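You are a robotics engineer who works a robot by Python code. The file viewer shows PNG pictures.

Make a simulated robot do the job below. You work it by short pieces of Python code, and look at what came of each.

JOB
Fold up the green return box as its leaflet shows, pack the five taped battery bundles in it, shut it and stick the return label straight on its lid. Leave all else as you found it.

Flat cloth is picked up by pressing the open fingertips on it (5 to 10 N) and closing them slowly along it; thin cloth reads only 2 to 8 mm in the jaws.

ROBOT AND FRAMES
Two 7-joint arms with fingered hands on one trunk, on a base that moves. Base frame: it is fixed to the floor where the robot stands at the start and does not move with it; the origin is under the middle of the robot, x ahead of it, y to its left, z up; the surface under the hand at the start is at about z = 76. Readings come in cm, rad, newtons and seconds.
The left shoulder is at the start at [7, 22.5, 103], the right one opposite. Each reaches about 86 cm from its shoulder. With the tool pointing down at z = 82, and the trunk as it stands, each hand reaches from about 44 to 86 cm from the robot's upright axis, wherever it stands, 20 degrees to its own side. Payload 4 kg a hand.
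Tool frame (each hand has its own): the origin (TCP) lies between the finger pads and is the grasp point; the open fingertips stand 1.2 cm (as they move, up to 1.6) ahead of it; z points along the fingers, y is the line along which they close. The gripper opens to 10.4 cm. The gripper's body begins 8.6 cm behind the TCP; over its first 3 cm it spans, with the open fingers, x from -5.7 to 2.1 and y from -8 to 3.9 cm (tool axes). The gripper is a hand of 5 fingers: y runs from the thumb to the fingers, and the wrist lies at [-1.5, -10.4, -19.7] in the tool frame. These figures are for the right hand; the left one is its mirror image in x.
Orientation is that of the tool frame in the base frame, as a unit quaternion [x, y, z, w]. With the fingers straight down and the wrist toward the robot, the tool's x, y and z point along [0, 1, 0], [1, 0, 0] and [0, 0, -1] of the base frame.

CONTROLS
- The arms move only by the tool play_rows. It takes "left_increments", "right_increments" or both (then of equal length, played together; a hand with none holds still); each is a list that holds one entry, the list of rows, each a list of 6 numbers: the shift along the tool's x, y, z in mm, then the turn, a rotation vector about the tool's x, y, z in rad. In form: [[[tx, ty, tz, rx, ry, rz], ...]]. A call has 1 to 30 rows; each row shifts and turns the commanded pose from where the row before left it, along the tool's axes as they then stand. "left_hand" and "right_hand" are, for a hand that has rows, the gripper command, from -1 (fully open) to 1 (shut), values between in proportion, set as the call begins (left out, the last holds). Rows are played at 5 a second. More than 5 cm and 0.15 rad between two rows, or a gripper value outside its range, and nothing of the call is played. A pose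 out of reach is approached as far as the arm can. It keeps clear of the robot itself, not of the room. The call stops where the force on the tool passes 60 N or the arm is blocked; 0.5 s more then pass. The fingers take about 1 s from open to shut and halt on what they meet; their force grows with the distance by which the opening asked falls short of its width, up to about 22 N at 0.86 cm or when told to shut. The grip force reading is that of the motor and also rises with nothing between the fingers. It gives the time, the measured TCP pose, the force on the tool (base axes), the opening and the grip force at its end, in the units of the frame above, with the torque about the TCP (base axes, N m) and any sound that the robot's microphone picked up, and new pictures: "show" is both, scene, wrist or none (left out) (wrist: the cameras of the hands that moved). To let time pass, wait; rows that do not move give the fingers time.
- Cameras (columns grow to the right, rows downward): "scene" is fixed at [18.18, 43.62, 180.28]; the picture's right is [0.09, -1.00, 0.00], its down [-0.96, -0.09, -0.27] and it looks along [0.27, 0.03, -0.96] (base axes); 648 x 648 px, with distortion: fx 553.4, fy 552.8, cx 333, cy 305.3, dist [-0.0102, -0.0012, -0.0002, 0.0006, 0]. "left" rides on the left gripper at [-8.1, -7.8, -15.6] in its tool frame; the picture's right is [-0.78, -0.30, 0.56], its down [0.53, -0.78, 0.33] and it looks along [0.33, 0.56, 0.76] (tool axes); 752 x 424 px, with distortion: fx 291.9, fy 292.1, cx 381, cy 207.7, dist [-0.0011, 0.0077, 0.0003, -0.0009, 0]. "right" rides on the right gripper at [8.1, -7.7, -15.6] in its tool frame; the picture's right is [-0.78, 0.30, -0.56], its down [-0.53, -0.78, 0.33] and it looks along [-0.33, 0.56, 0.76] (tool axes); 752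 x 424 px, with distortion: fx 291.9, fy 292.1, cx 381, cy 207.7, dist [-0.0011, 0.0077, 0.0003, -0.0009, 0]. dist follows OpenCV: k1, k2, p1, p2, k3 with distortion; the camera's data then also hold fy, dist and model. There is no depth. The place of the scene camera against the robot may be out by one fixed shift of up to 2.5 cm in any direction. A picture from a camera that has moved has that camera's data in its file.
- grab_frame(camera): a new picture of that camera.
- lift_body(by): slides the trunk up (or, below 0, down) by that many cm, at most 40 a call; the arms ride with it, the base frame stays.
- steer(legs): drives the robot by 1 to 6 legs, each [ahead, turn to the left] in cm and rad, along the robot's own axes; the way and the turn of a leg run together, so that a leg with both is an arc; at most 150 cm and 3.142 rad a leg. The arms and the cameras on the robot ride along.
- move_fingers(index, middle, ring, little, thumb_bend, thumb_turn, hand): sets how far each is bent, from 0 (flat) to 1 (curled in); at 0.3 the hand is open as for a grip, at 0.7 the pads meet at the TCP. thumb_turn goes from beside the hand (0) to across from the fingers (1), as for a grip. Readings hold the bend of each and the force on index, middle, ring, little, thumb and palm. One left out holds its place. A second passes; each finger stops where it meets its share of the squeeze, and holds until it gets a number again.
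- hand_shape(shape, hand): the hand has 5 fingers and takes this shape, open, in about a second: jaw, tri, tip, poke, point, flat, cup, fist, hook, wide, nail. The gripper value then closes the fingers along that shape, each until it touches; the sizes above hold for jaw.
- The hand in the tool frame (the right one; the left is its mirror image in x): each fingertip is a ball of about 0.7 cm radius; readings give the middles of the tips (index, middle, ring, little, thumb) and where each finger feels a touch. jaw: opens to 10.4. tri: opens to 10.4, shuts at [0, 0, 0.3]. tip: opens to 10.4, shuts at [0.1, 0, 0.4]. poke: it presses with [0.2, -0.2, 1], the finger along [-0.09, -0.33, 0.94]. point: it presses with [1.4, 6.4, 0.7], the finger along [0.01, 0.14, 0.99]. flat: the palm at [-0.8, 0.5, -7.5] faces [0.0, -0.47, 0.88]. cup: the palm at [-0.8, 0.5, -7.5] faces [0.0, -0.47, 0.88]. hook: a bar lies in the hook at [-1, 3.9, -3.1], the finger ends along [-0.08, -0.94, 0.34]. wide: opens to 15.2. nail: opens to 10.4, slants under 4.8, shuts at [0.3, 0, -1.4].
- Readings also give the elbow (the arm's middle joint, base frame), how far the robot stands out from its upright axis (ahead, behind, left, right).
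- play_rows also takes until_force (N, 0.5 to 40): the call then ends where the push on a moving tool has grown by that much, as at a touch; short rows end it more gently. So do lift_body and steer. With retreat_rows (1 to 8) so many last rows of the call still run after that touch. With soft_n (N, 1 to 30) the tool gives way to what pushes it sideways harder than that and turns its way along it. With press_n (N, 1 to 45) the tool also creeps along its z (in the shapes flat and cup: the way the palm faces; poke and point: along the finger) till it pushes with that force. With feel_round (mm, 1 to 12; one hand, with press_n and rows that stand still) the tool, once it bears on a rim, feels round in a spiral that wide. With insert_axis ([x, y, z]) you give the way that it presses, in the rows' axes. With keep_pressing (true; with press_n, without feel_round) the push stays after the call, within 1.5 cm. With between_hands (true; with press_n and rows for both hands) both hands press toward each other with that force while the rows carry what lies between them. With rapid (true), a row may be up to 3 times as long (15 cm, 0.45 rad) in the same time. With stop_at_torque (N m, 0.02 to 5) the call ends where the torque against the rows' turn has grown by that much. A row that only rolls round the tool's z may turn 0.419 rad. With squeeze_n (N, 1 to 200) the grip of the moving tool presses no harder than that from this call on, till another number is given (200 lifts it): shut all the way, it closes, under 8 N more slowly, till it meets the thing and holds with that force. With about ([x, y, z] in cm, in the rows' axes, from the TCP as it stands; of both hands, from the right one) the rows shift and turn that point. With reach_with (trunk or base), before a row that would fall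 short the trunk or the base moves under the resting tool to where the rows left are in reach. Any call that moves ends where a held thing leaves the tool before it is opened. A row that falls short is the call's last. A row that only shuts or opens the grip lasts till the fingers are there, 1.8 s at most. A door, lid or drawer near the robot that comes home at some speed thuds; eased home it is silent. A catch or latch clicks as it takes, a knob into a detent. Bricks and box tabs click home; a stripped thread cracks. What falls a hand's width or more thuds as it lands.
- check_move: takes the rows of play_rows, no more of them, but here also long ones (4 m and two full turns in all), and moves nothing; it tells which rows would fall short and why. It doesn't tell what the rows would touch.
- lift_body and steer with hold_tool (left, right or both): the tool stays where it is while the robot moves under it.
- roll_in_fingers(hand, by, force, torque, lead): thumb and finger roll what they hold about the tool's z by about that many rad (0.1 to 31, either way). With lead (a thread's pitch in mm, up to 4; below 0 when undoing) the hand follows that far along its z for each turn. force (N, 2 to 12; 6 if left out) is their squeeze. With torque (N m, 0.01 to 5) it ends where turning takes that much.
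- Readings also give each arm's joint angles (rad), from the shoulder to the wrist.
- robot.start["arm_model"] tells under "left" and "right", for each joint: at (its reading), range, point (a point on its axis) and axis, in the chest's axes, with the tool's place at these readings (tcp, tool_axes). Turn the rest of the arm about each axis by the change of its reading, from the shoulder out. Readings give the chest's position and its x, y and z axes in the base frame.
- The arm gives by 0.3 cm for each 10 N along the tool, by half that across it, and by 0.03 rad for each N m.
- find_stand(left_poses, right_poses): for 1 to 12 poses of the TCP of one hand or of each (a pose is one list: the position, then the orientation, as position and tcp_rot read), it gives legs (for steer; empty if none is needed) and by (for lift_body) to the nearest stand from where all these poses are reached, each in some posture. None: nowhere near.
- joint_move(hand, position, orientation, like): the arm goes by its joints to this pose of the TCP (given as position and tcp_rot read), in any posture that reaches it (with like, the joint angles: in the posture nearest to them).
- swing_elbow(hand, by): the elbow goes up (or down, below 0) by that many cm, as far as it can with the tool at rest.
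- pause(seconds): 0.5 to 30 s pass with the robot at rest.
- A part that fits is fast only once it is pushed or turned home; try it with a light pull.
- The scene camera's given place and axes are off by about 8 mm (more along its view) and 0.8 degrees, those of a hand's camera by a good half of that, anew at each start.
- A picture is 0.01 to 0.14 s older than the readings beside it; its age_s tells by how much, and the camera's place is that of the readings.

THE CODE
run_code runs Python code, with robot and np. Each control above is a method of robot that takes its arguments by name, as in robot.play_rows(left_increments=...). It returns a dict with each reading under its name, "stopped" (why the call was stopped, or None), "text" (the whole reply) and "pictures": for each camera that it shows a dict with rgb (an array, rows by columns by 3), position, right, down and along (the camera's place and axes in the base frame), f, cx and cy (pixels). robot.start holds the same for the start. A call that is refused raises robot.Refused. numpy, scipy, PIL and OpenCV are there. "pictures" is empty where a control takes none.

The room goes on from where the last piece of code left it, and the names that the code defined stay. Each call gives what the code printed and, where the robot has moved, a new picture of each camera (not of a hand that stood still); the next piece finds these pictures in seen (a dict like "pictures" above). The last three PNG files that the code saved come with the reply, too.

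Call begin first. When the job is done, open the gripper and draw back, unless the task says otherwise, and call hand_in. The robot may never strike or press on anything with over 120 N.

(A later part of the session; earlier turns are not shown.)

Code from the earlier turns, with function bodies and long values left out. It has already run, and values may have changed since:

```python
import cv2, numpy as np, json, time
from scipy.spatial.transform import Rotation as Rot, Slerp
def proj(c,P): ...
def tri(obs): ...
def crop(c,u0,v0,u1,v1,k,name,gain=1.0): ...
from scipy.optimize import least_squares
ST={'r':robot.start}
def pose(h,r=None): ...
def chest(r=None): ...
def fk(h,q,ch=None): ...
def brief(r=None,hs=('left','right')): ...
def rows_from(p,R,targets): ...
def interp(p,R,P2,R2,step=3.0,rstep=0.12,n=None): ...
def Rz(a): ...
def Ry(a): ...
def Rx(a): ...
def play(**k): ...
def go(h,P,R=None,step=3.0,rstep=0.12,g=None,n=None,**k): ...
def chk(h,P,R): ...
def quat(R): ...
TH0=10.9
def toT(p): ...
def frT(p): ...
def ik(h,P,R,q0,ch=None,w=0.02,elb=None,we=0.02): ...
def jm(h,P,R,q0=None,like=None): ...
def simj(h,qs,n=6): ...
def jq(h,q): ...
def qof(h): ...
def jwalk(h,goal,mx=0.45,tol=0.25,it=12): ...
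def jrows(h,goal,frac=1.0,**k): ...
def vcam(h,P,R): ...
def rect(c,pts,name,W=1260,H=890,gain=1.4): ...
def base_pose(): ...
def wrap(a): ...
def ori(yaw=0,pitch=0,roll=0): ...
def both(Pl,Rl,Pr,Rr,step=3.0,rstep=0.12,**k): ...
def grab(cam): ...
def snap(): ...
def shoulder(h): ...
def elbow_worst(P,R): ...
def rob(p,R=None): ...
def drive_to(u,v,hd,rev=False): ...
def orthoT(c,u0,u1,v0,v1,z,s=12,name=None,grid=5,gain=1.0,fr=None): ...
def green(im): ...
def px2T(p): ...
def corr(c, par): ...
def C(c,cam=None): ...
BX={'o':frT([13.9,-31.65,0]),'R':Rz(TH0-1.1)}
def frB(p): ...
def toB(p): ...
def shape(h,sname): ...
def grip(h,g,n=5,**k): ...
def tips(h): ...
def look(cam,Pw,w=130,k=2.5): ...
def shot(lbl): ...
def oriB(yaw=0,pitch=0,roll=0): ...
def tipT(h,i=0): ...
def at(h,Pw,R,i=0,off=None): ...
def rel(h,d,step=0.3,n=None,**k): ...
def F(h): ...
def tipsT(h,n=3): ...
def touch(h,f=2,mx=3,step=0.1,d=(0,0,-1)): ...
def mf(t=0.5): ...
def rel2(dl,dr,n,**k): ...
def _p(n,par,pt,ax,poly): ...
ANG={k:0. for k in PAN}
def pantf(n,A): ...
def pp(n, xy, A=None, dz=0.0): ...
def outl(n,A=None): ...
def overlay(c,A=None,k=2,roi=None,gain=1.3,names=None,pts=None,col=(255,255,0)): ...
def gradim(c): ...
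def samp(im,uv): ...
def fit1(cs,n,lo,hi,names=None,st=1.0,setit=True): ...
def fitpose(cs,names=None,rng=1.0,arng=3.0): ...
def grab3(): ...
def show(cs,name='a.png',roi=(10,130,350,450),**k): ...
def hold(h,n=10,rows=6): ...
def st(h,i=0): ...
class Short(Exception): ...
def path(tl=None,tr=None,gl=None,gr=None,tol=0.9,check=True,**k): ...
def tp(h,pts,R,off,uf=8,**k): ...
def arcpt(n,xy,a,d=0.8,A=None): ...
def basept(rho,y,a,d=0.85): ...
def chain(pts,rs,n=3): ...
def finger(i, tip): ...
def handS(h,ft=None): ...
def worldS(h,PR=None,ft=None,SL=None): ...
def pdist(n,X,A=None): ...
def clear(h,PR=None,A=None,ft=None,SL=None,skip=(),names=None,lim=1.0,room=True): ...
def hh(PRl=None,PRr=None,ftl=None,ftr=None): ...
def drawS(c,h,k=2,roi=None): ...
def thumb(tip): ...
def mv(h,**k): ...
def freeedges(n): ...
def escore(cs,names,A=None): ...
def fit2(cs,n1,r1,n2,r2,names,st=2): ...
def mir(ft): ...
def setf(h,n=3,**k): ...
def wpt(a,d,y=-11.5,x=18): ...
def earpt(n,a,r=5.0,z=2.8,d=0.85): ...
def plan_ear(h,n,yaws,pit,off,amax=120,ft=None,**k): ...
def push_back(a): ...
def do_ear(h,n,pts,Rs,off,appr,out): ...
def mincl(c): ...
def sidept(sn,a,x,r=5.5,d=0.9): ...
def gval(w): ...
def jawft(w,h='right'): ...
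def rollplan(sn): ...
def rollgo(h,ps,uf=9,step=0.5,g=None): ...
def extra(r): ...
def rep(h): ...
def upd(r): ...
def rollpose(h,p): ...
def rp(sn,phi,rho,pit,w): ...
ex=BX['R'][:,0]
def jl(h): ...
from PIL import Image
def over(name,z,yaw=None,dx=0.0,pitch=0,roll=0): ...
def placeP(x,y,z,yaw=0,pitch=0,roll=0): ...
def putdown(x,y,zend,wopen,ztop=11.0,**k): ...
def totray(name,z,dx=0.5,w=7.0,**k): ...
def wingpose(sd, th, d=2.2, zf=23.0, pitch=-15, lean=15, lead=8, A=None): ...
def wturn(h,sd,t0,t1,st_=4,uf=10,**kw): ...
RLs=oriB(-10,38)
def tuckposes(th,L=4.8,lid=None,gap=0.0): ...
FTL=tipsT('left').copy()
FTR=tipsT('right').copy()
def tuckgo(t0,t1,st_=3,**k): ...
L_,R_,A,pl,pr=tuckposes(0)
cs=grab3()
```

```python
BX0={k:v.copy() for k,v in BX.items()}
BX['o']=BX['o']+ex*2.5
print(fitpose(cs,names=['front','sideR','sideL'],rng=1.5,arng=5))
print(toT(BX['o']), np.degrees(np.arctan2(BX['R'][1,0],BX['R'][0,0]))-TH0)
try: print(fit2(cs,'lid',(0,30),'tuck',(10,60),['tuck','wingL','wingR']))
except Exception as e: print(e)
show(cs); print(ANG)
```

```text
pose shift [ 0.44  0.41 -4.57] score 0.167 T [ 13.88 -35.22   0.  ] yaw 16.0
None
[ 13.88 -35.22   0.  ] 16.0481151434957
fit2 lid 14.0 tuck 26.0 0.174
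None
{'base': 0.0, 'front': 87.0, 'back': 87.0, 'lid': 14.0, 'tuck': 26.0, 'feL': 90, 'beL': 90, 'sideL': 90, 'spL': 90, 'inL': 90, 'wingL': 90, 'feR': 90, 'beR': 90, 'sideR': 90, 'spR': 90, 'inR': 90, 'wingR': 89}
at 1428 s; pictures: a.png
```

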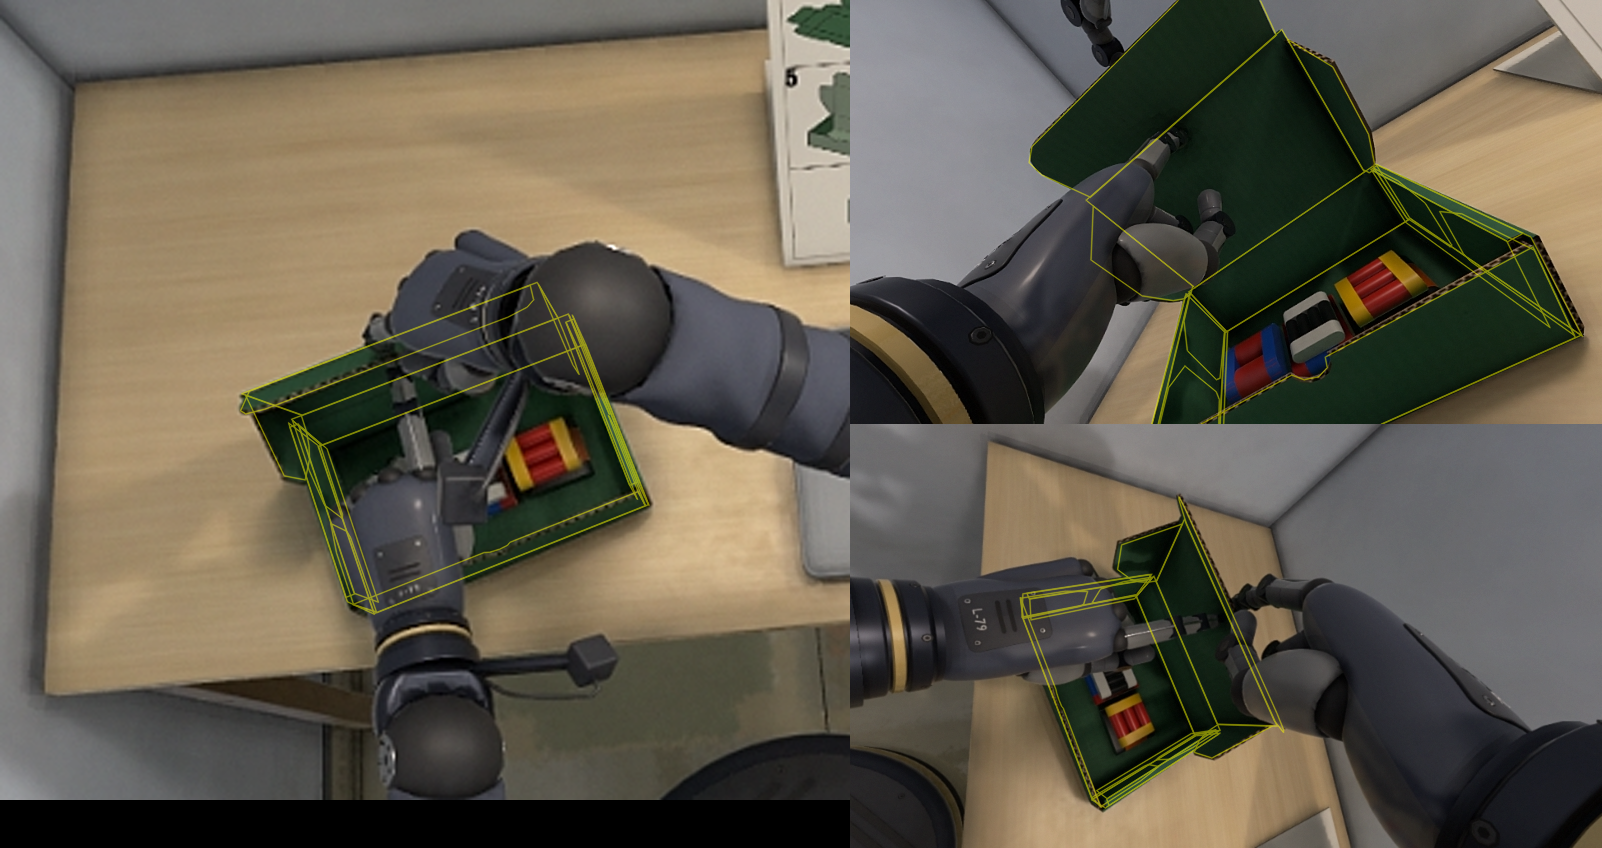

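```python
ex,ey=BX['R'][:,0].copy(),BX['R'][:,1].copy()
def local(n,pB,A=None):
    o=np.array(pp(n,[0,0],A)).reshape(3); a=np.array(pp(n,[1,0],A)).reshape(3)-o; b=np.array(pp(n,[0,1],A)).reshape(3)-o
    d=np.array(pB)-o; return np.array([d@a,d@b,d@np.cross(a,b)])
tl=local('lid',toB(tips('left'))[0]); tr_=local('tuck',toB(tips('right'))[0]); print(tl-[13.7,0,0],tr_-[27.6,0,0])
print(tipsT('left')[0],tipsT('right')[0]); FTL=tipsT('left').copy(); FTR=tipsT('right').copy()
RL0=pose('left')[1].copy(); RR0=pose('right')[1].copy(); h0=tl[0]-13.7; L0=tr_[0]-27.6
def tuckposes(th,lid=None,gap=0.0):
    A=dict(ANG); A['tuck']=th
    if lid is not None: A['lid']=lid
    h=np.interp(th,[26,60,112],[h0,12.3,9.2]); yr=np.interp(th,[26,55,100],[tr_[1],tr_[1],-2.0]); yl=tl[1]
    pl=np.array(pp('lid',[13.7+h,yl],A,dz=tl[2]+gap)).reshape(3)
    pr=np.array(pp('tuck',[27.6+np.interp(th,[26,90],[L0,4.5]),yr],A,dz=np.interp(th,[26,40],[tr_[2],-0.8])-gap)).reshape(3)
    RR=Rot.from_rotvec(ey*np.radians(np.interp(th,[26,60,112],[0,0,8]))).as_matrix()@RR0
    RL=Rot.from_rotvec(-ey*np.radians(np.interp(th,[26,60,112],[0,0,6]))).as_matrix()@RL0
    return at('left',frB(pl),RL,off=FTL[0]),at('right',frB(pr),RR,off=FTR[0]),A,pl,pr
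for th in (26,45,65,90,100,112):
    L_,R_,A,pl,pr=tuckposes(th)
    print(th,pl,pr,'L',clear('left',L_,A,ft=FTL,lim=1.2),'R',clear('right',R_,A,ft=FTR,lim=1.2),hh(L_,R_,FTL,FTR))
```

```text
[13.11  0.52  0.98] [ 4.82  0.11 -0.98]
[-1.11  9.57 -2.33] [1.38 6.16 0.04]
26 [ 4.08  0.52 19.32] [ 2.77  0.11 24.73] L {'lid': (0.1, 'indextip'), 'tuck': (0.4, 'indextip')} R {'tuck': (0.1, 'indextip')} (3.6, 'index', 'indextip')
45 [ 4.16  0.52 18.88] [ 1.42  0.11 23.59] L {'lid': (0.1, 'indextip'), 'tuck': (0.7, 'indextip')} R {'tuck': (-0.1, 'indextip')} (2.7, 'index', 'indextip')
65 [ 4.29  0.52 18.24] [ 0.59 -0.36 22.18] L {'lid': (0.1, 'indextip'), 'tuck': (1.2, 'index')} R {'tuck': (-0.1, 'indextip')} (2.1, 'index', 'indextip')
90 [ 4.57  0.52 16.77] [ 0.32 -1.53 20.21] L {'lid': (0.1, 'indextip')} R {'tuck': (-0.1, 'indextip')} (2.4, 'index', 'indextip')
100 [ 4.69  0.52 16.19] [ 0.4  -2.   19.42] L {'lid': (0.1, 'indextip'), 'tuck': (1.0, 'index')} R {'tuck': (-0.1, 'indextip')} (2.6, 'index', 'indextip')
112 [ 4.82  0.52 15.49] [ 0.68 -2.   18.51] L {'lid': (0.1, 'indextip'), 'tuck': (0.6, 'index')} R {'tuck': (-0.1, 'indextip')} (2.6, 'index', 'indextip')
at 1435 s; pictures: scene
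```

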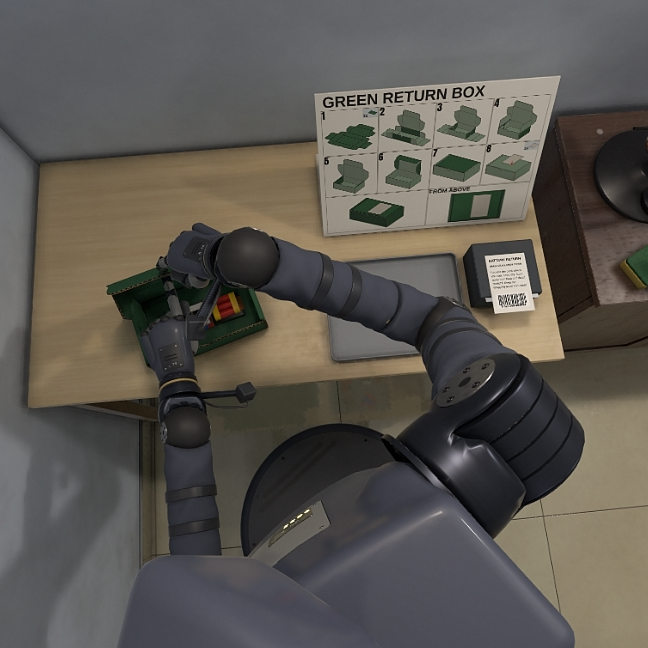

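```python
tuckgo(29,50); tuckgo(50,75)
cs=grab3()
print(fitpose(cs,names=['front','sideR','sideL'],rng=1.5,arng=5))
ANG['tuck']=65
print(fit2(cs,'lid',(6,34),'tuck',(40,90),['tuck','wingL','wingR']))
show(cs)
```

```text
50 FL [-4.2 -2.7 -2.9] FR [1.8 0.6 4. ] [ 3.98 -0.06 18.47] [ 1.14  0.09 23.49]
75 FL [-2.7 -3.  -1.3] FR [0.5 2.2 5.3] [ 4.35 -0.12 17.05] [ 0.12 -0.67 21.33]
pose shift [ 1.23 -0.02  6.42] score 0.107 T [ 15.07 -34.9    0.  ] yaw 22.5
None
fit2 lid 14.0 tuck 90.0 0.092
None
at 1440 s; pictures: scene, right, left, a.png
```

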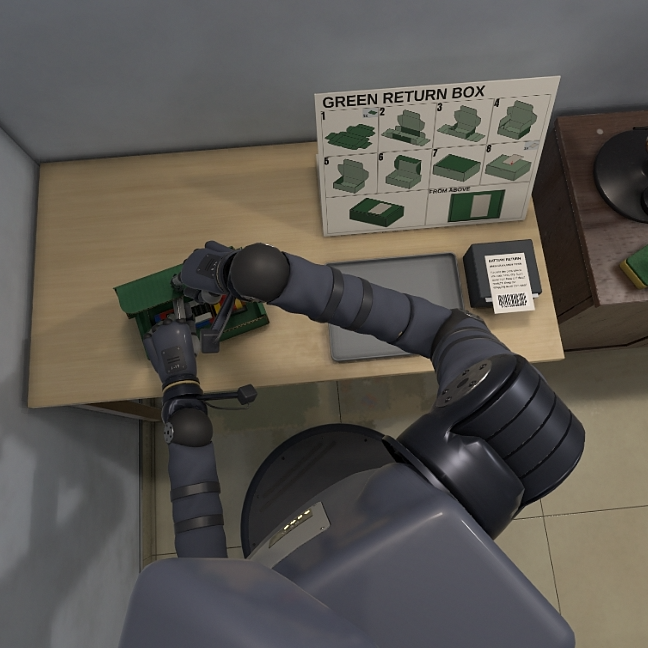

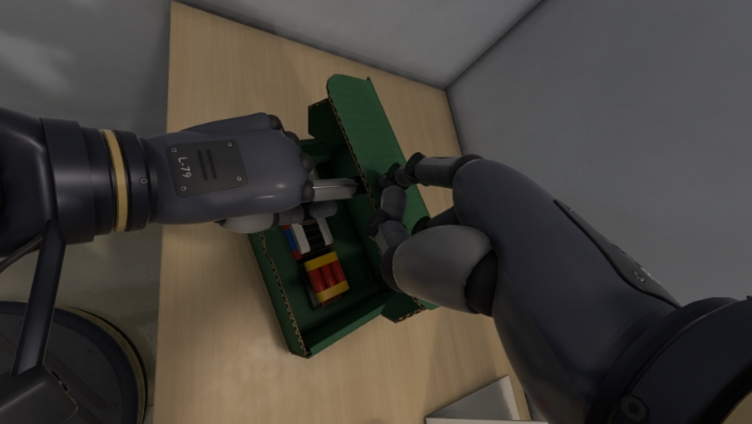

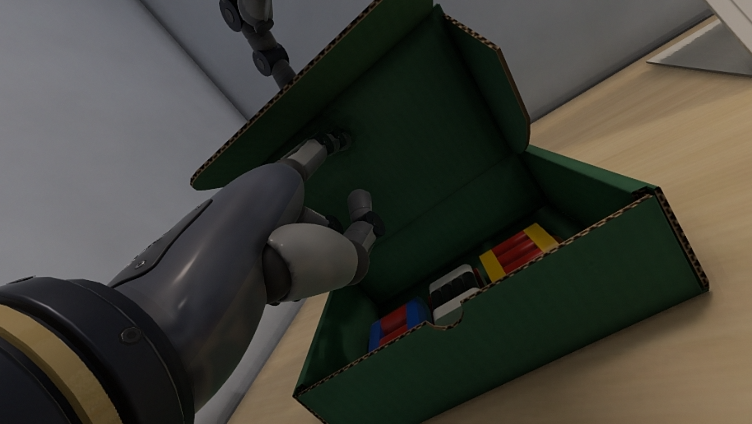

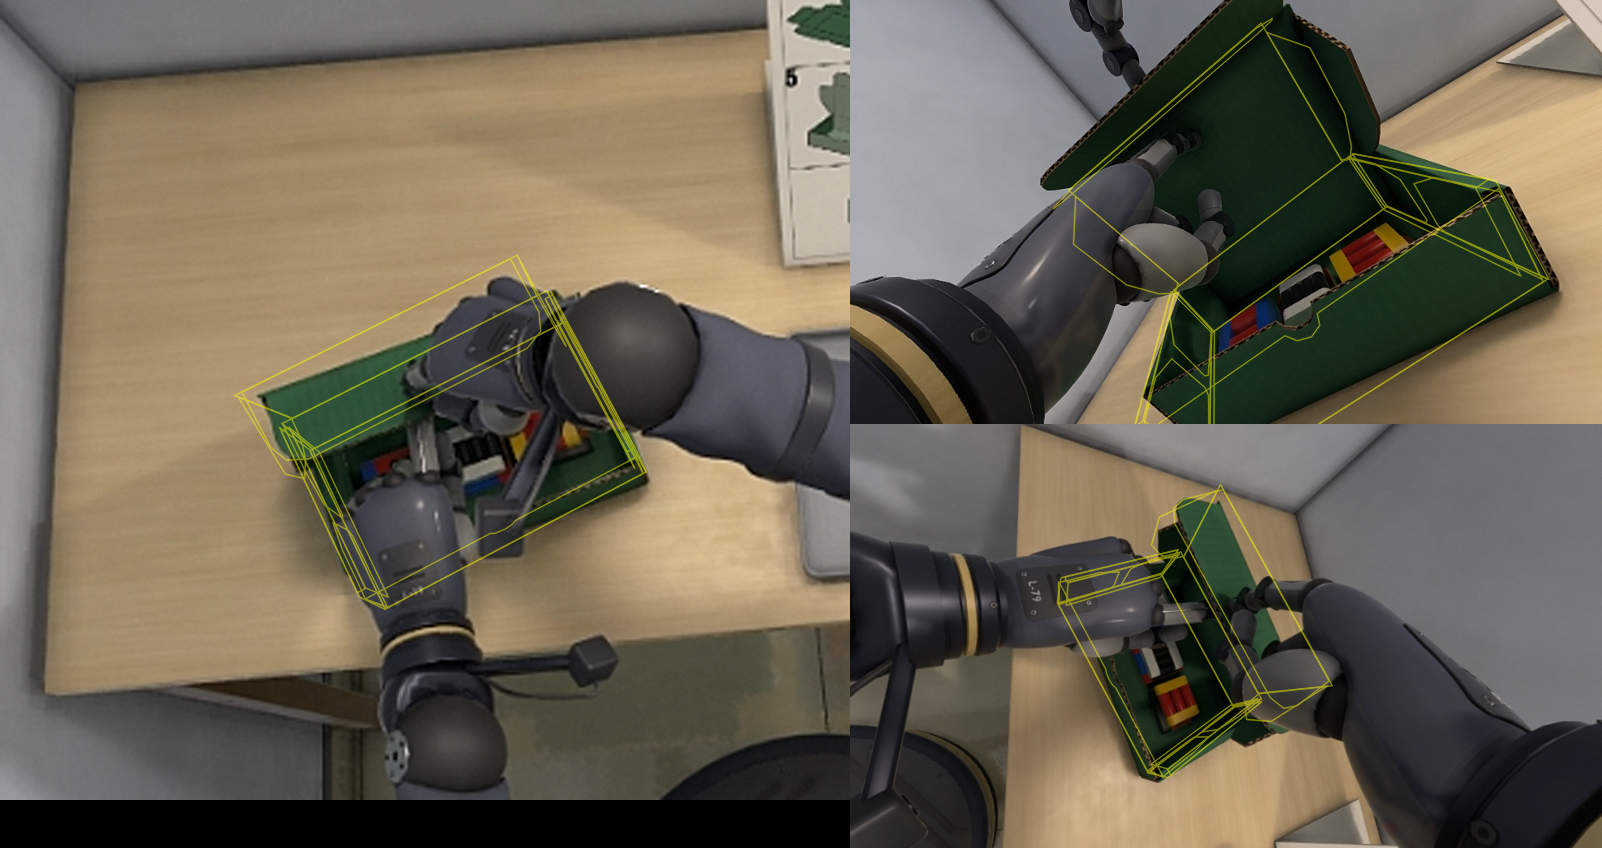

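```python
def setBX(o,yaw):
    global ex,ey
    BX['o']=np.array([o[0],o[1],76.0]) if len(o)==2 else np.array(o,float); BX['R']=Rz(TH0+yaw); ex,ey=BX['R'][:,0].copy(),BX['R'][:,1].copy()
def bxyaw(): return np.degrees(np.arctan2(BX['R'][1,0],BX['R'][0,0]))-TH0
ZB=BX['o'][2]
def ptfit(cs,obs,angs=('lid','tuck'),fixpose=False):
    CC=[C(c) for c in cs]; o0=BX['o'].copy(); y0=bxyaw()
    def res(x):
        A=dict(ANG); A.update({n:x[3+i] for i,n in enumerate(angs)})
        R=Rz(TH0+y0+x[2]); o=o0+np.r_[x[0],x[1],0]; e=[]
        for ci,n,xy,uv in obs:
            p=o+R@np.array(pp(n,xy,A)).reshape(3); e+=list(np.array(proj(CC[ci],p)).reshape(2)-uv)
        if fixpose: e+=list(x[:3]*100)
        return np.array(e)
    s=least_squares(res,np.r_[0,0,0,[ANG[n] for n in angs]],loss='soft_l1',f_scale=2)
    setBX(o0+np.r_[s.x[:2],0],y0+s.x[2]); ANG.update({n:float(s.x[3+i]) for i,n in enumerate(angs)})
    print('T',toT(BX['o']),'yaw %.1f'%bxyaw(),{n:round(ANG[n],1) for n in angs},'res',np.round(res(s.x),1))
ANG['tuck']=60; ANG['lid']=22
ptfit(cs,[(1,'front',[-13.6,-11.05],(657,188)),(1,'front',[-7.2,-11.05],(709,291)),(1,'front',[-13.6,11.05],(294,396)),(1,'front',[-12.6,0],(450,325)),
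 (1,'lid',[27.65,-10.2],(437,6)),(1,'wingR',[25,-15.8],(497,48)),(1,'tuck',[32.9,9.2],(192,183)),(2,'lid',[27.65,10.2],(369,78)),(2,'tuck',[32.9,9.2],(328,79)),(0,'lid',[27.65,10.2],(113,288))])
show(cs)
tl=local('lid',toB(tips('left'))[0]); tr_=local('tuck',toB(tips('right'))[0]); print(tl-[13.7,0,0],tr_-[27.6,0,0])
```

```text
T [ 16.16 -35.47   0.  ] yaw 14.7 {'lid': 24.4, 'tuck': 56.1} res [ 1.1  5.6 -4.2 -1.4  3.1  2.9  5.1  1.   1.4 -2.1 -0.5  5.4 -1.7  3.9  2.3  0.8  2.9  0.3  0.4 -1.4]
[11.64  0.81  1.17] [ 4.75  0.15 -0.74]
at 1440 s; pictures: a.png
```

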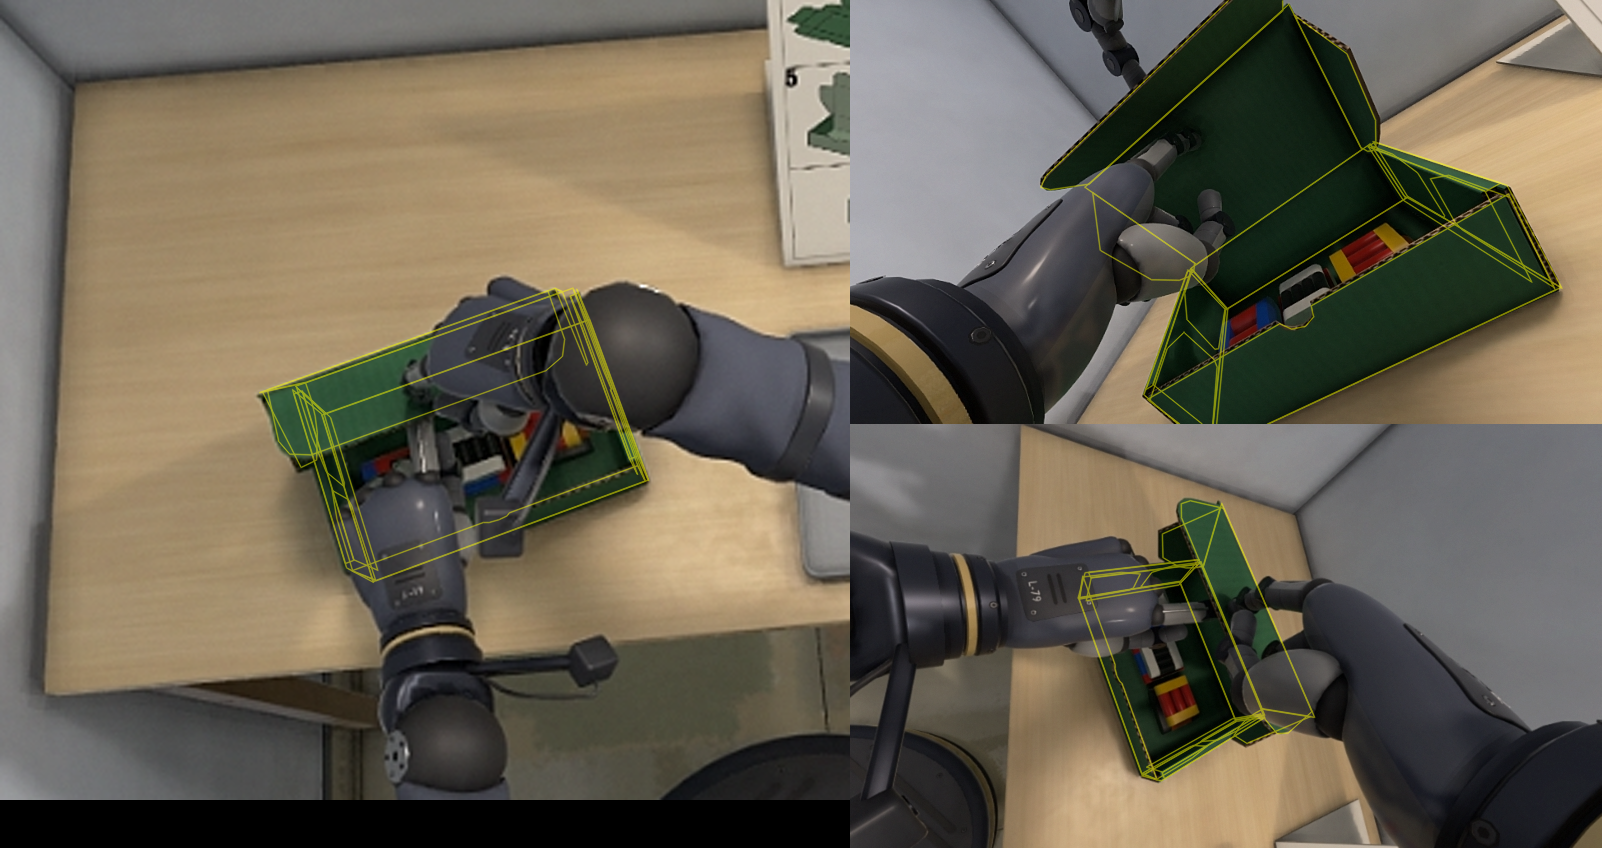

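```python
FTL=tipsT('left').copy(); FTR=tipsT('right').copy()
RL0=pose('left')[1].copy(); RR0=pose('right')[1].copy(); h0=tl[0]-13.7; L0=tr_[0]-27.6; T0=ANG['tuck']
def tuckposes(th,lid=None,gap=0.0):
    A=dict(ANG); A['tuck']=th
    h=np.interp(th,[T0,88,112],[h0,9.8,8.2]); yr=np.interp(th,[T0,100],[tr_[1],-0.6]); yl=tl[1]
    pl=np.array(pp('lid',[13.7+h,yl],A,dz=tl[2]+np.interp(th,[T0,75,88],[0,0,0.15]))).reshape(3)
    pr=np.array(pp('tuck',[27.6+np.interp(th,[T0,90],[L0,4.7]),yr],A,dz=tr_[2]-gap)).reshape(3)
    RR=Rot.from_rotvec(ey*np.radians(np.interp(th,[T0,112],[0,4]))).as_matrix()@RR0
    RL=Rot.from_rotvec(-ey*np.radians(np.interp(th,[T0,112],[0,6]))).as_matrix()@RL0
    return at('left',frB(pl),RL,off=FTL[0]),at('right',frB(pr),RR,off=FTR[0]),A,pl,pr
tuckgo(T0+4,88,st_=4)
cs=grab3(); ANG['tuck']=86; show(cs)
```

```text
88 FL [-2.3 -1.1 -1.2] FR [-1.   1.1  4.9] [ 2.87  1.34 14.88] [-2.44 -0.13 19.04]
at 1447 s; pictures: scene, right, left, a.png
```

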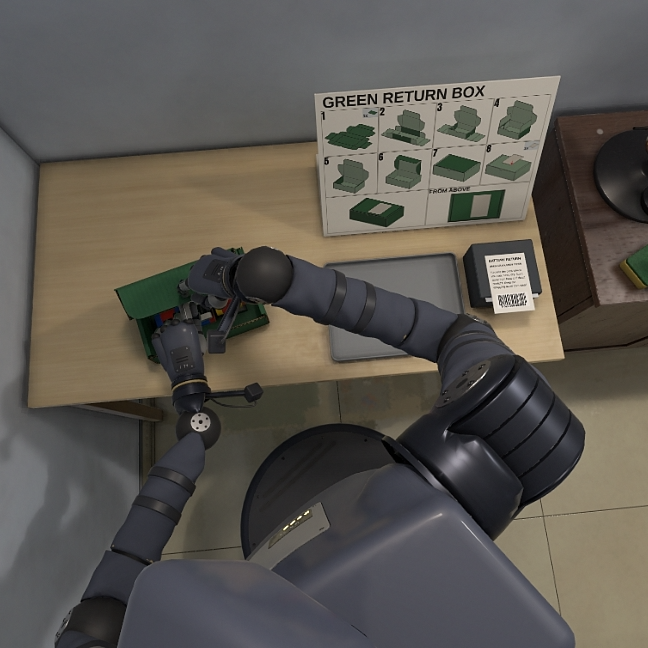

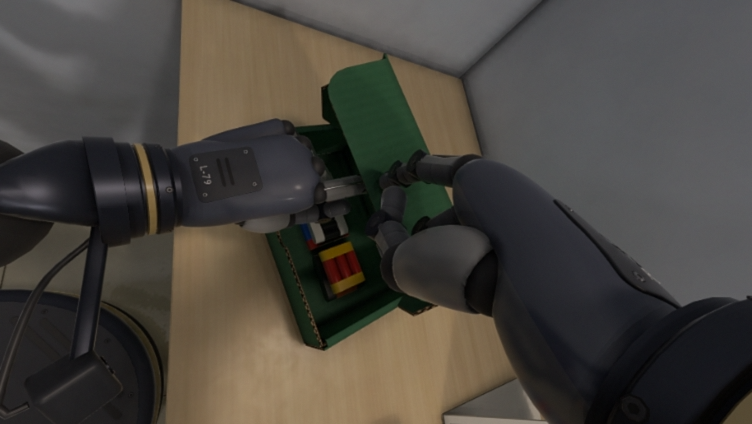

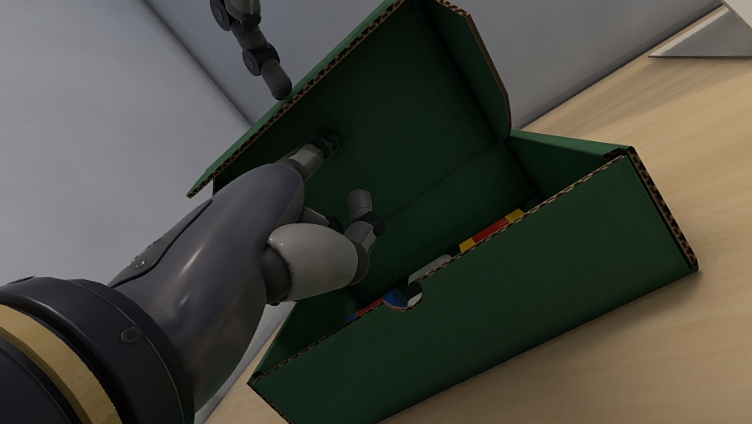

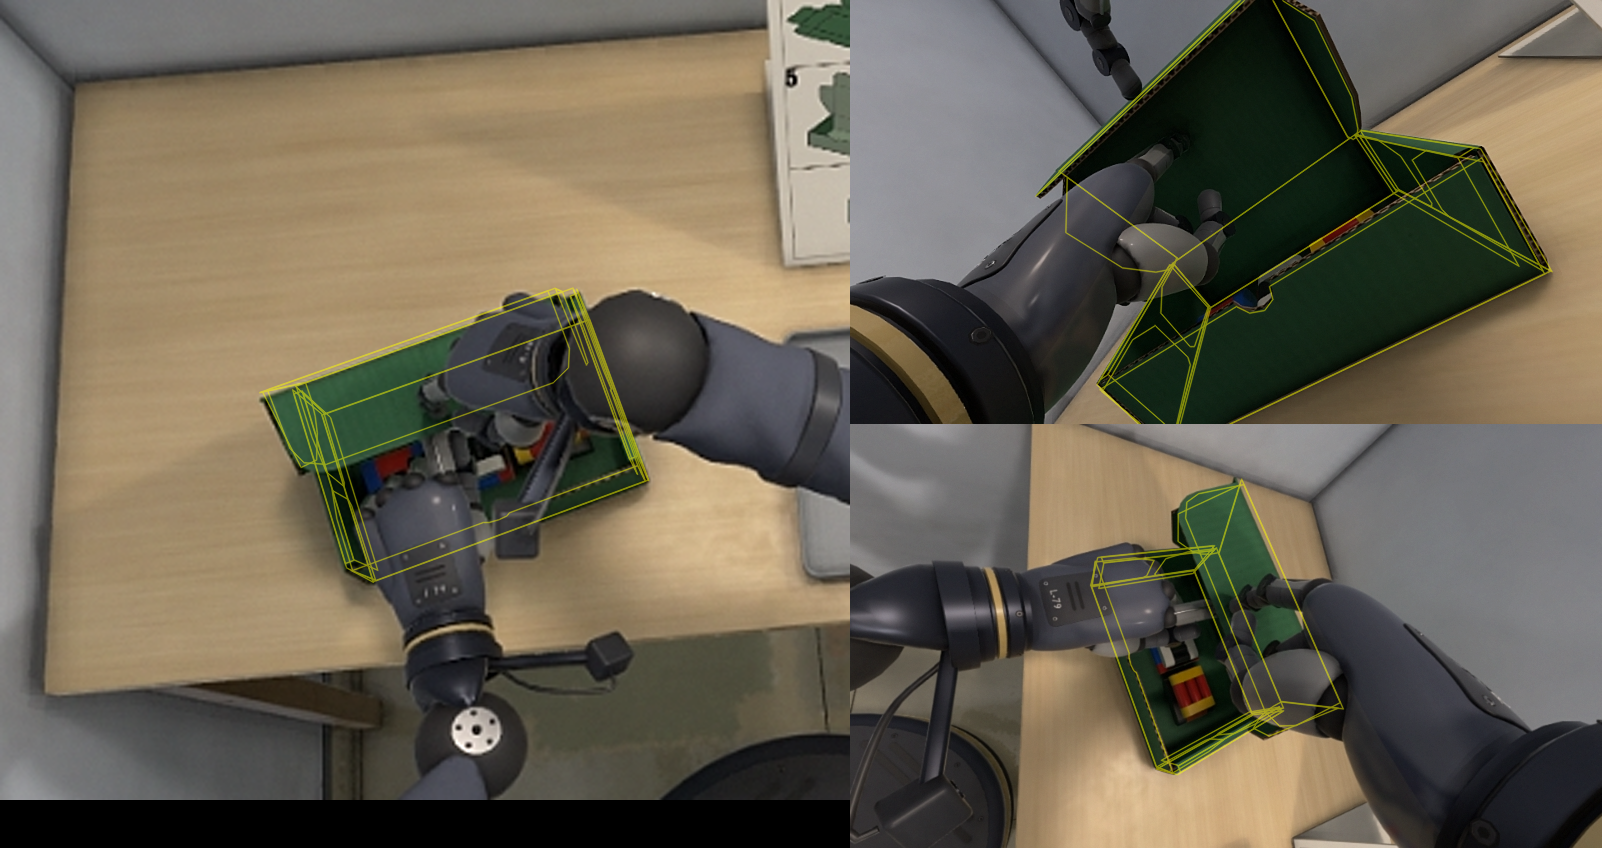

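```python
jl('left')
_tp=tuckposes
def tuckposes(th,lid=None,gap=0.0):
    L_,R_,A,pl,pr=_tp(th,gap=gap)
    pl=np.array(pp('lid',[13.7+np.interp(th,[88,112],[9.8,9.0]),tl[1]],A,dz=tl[2]+0.15)).reshape(3)
    return at('left',frB(pl),L_[1],off=FTL[0]),R_,A,pl,pr
L_,R_,A,pl,pr=tuckposes(112); cl=clear('left',L_,A,ft=FTL,lim=1.5); print(cl,clear('right',R_,A,ft=FTR,lim=1.2))
assert min(v[0] for k,v in cl.items() if k!='lid')>0.1 and toT(ST['r']['left_elbow'])[1]<-13
tuckgo(92,112,st_=4)
cs=grab3(); ANG['tuck']=109; show(cs); jl('left')
```

```text
left [ 0.34  0.21 -1.25  1.27 -1.34 -0.64  1.93] elbT [-33.48 -24.9   26.94]
{'front': (0.8, 'thumb'), 'lid': (0.5, 'indextip'), 'tuck': (-0.0, 'index')} {'tuck': (-0.1, 'indextip')}
Traceback (most recent call last):
  File "code147", line 9, in <module>
    assert min(v[0] for k,v in cl.items() if k!='lid')>0.1 and toT(ST['r']['left_elbow'])[1]<-13
           ^^^^^^^^^^^^^^^^^^^^^^^^^^^^^^^^^^^^^^^^^^^^^^^^^^^^^^^^^^^^^^^^^^^^^^^^^^^^^^^^^^^^^
AssertionError
at 1447 s; pictures: none, as the robot has not moved
```

```python
def tuckposes(th,lid=None,gap=0.0):
    L_,R_,A,pl,pr=_tp(th,gap=gap)
    pl=np.array(pp('lid',[13.7+np.interp(th,[88,112],[9.8,8.55]),tl[1]],A,dz=tl[2]+0.15)).reshape(3)
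    return at('left',frB(pl),L_[1],off=FTL[0]),R_,A,pl,pr
tuckgo(92,112,st_=4)
cs=grab3(); ANG['tuck']=109; show(cs); jl('left')
```

```text
112 FL [-0.7  0.3 -0.8] FR [-1.5 -0.6  3.4] [ 3.18  0.37 14.42] [-1.63 -0.75 16.64]
left [ 0.37  0.17 -1.29  1.14 -1.49 -0.68  2.11] elbT [-32.13 -25.56  26.87]
at 1449 s; pictures: scene, right, left, a.png
```

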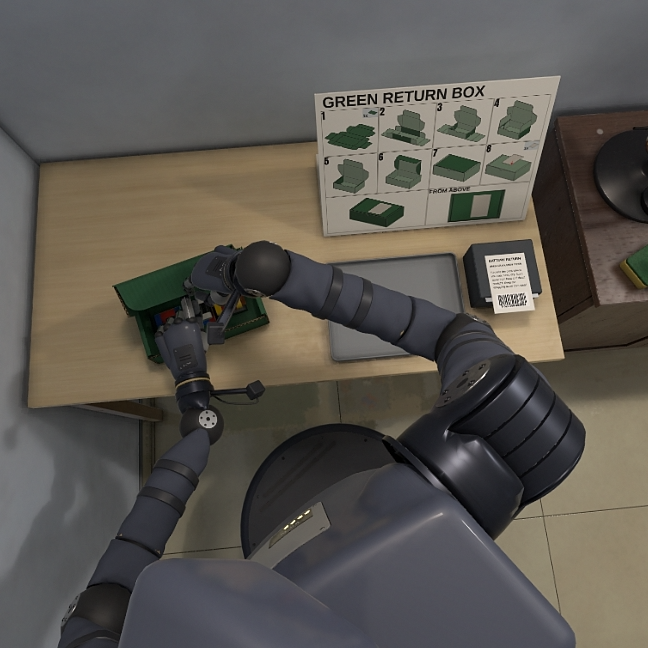

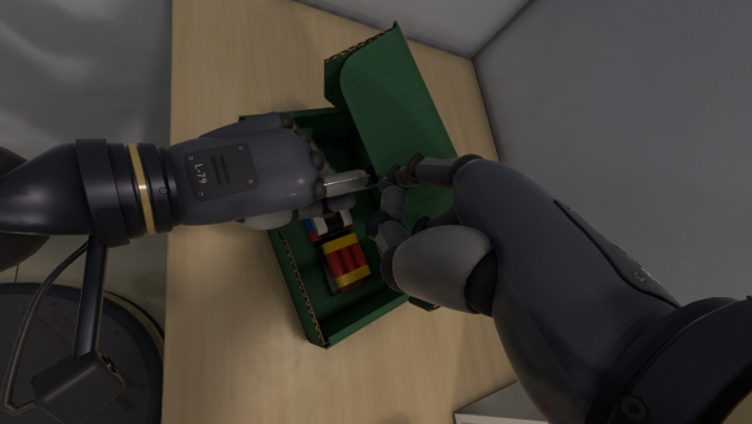

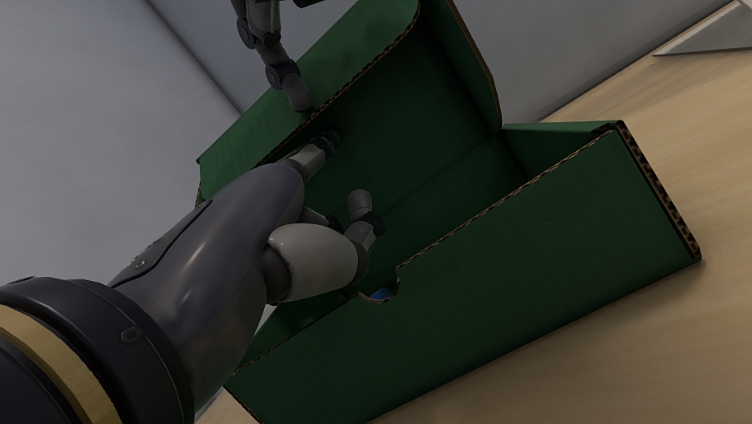

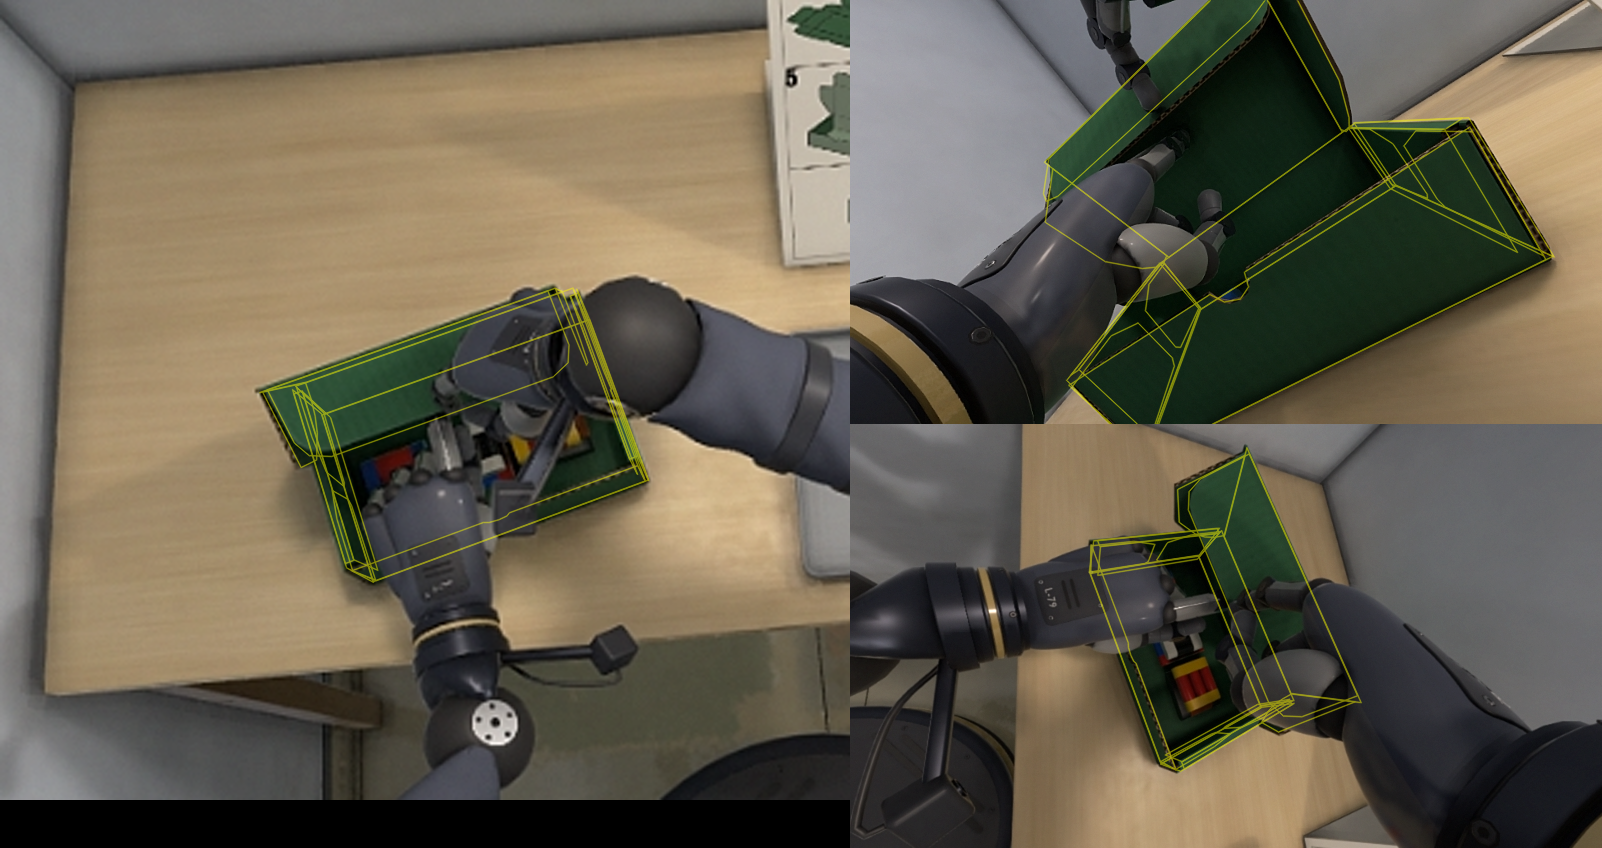

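```python
RR=pose('right')[1]; p=toB(tips('right'))[0]
tp('right',[p+[-0.5,0,1.5],p+[-0.3,0,3.5],p+[0.3,0,5.5],p+[0,-2,9]],RR,FTR[0],uf=None,step=0.6)
RL=pose('left')[1]; p=toB(tips('left'))[0]
tp('left',[p+[-2,0,1.0],p+[-7,1,2.5],p+[-12,4,4]],RL,FTL[0],uf=None,step=1.5)
tp('right',[[-2,-15,24]],oriB(45,0),FTR[0],uf=None,step=2.5)
jl('left'); jl('right')
cs=grab3(); ANG['tuck']=80; ANG['lid']=8
print(fit2(cs,'lid',(0,20),'tuck',(64,100),['tuck','wingL','wingR']))
show(cs)
```

```text
left [ 0.16  0.52 -1.28  1.67 -1.41 -0.76  1.9 ] elbT [-44.16 -20.4   28.65]
right [-0.18  0.7   0.07  2.31  0.76 -1.35  0.03] elbT [ -3.45 -90.94  32.07]
fit2 lid 16.0 tuck 76.0 0.241
None
at 1457 s; pictures: scene, right, left, a.png
```

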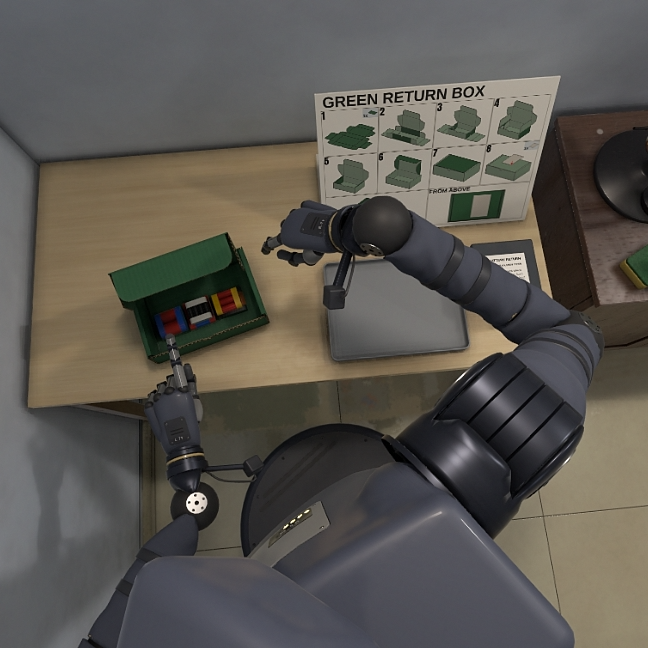

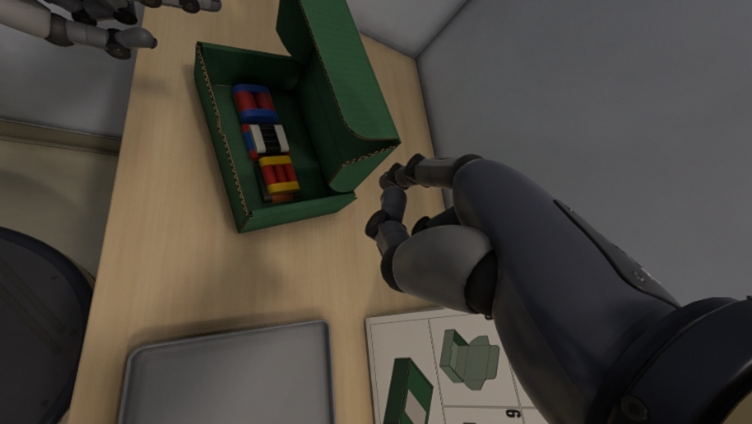

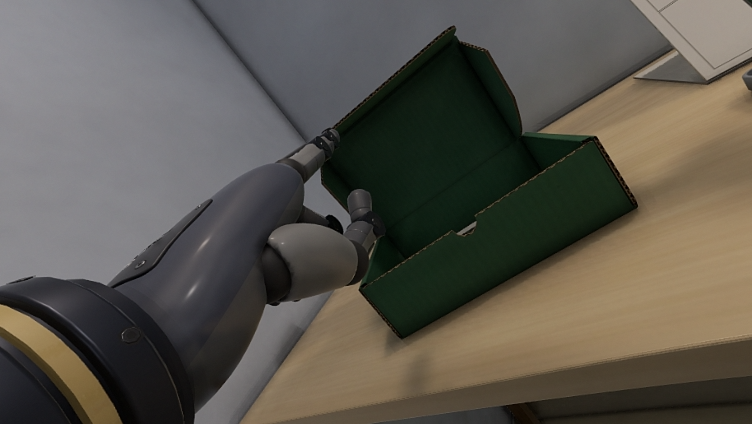

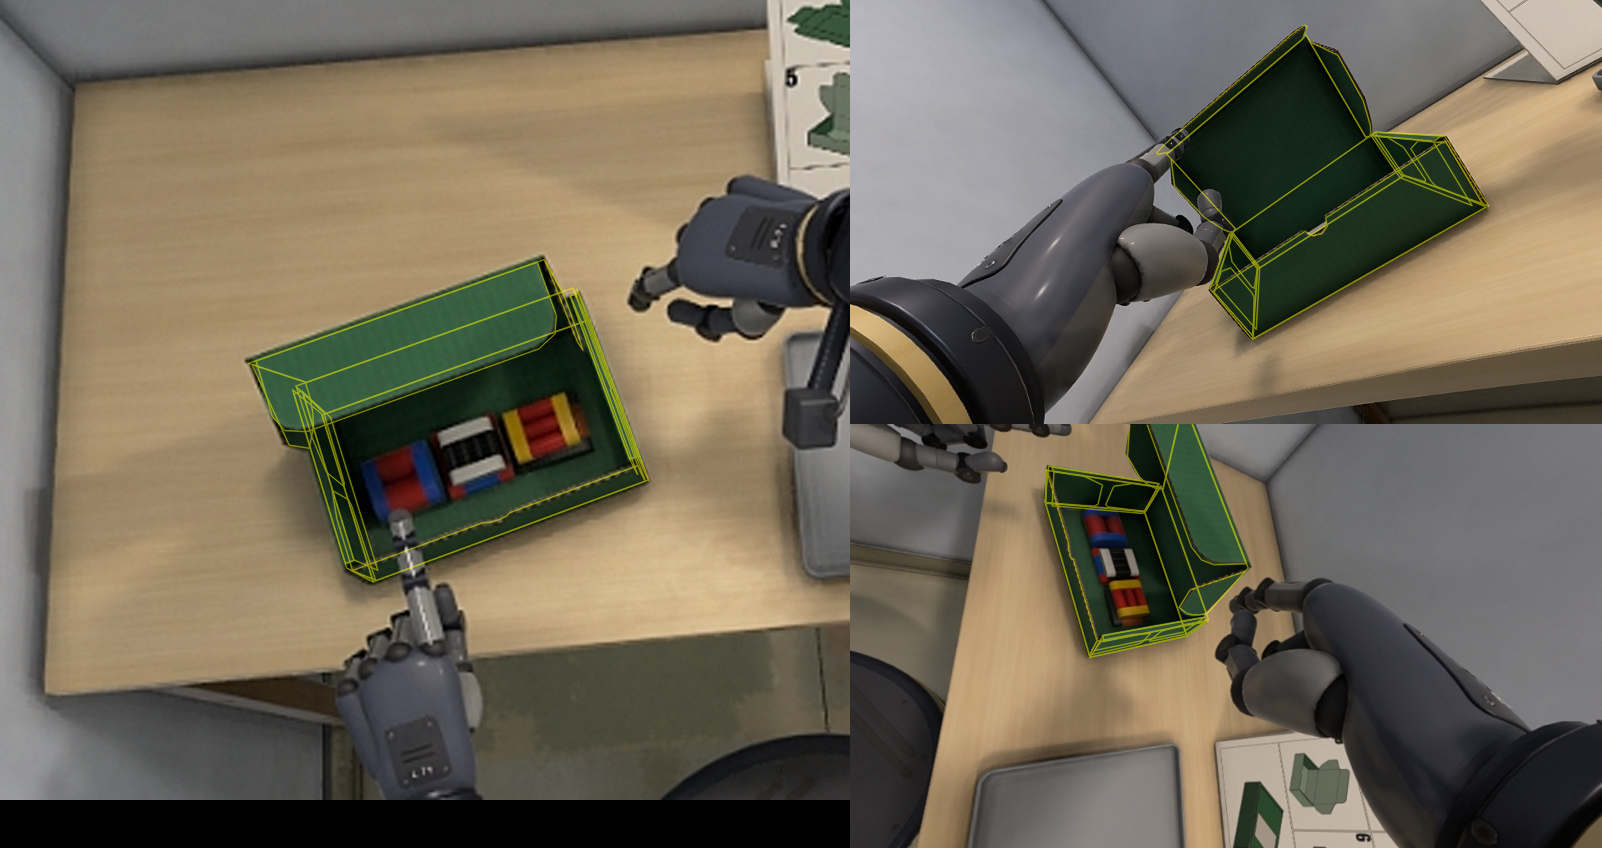

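```python
print(fitpose(cs,names=['front','sideR','sideL'],rng=0.4,arng=1))
setBX(BX['o'],bxyaw())
print(fit2(cs,'lid',(12,20),'tuck',(70,82),['tuck'],st=1))
fit1(cs,'wingR',78,98); fit1(cs,'wingL',78,98); fit1(cs,'front',82,93)
a=overlay(cs[2],k=3.2,roi=(170,0,430,250)); b=overlay(cs[1],k=3.2,roi=(310,10,650,350))
H=max(a.shape[0],b.shape[0]); Image.fromarray(np.hstack([np.pad(x,((0,H-x.shape[0]),(0,0),(0,0))) for x in (a,b)])).save('a.png'); print(ANG)
```

```text
pose shift [ 0.3   0.19 -0.51] score 0.263 T [ 16.4  -35.21   0.  ] yaw 14.2
None
fit2 lid 16.0 tuck 78.0 0.277
None
fit wingR 86.0 score 0.264 next [ 0.19 98.  ]
fit wingL 92.0 score 0.148 next [ 0.11 85.  ]
fit front 87.0 score 0.319 next None
{'base': 0.0, 'front': 87.0, 'back': 87.0, 'lid': 16.0, 'tuck': 78.0, 'feL': 90, 'beL': 90, 'sideL': 90, 'spL': 90, 'inL': 90, 'wingL': 92.0, 'feR': 90, 'beR': 90, 'sideR': 90, 'spR': 90, 'inR': 90, 'wingR': 86.0}
at 1457 s; pictures: a.png
```

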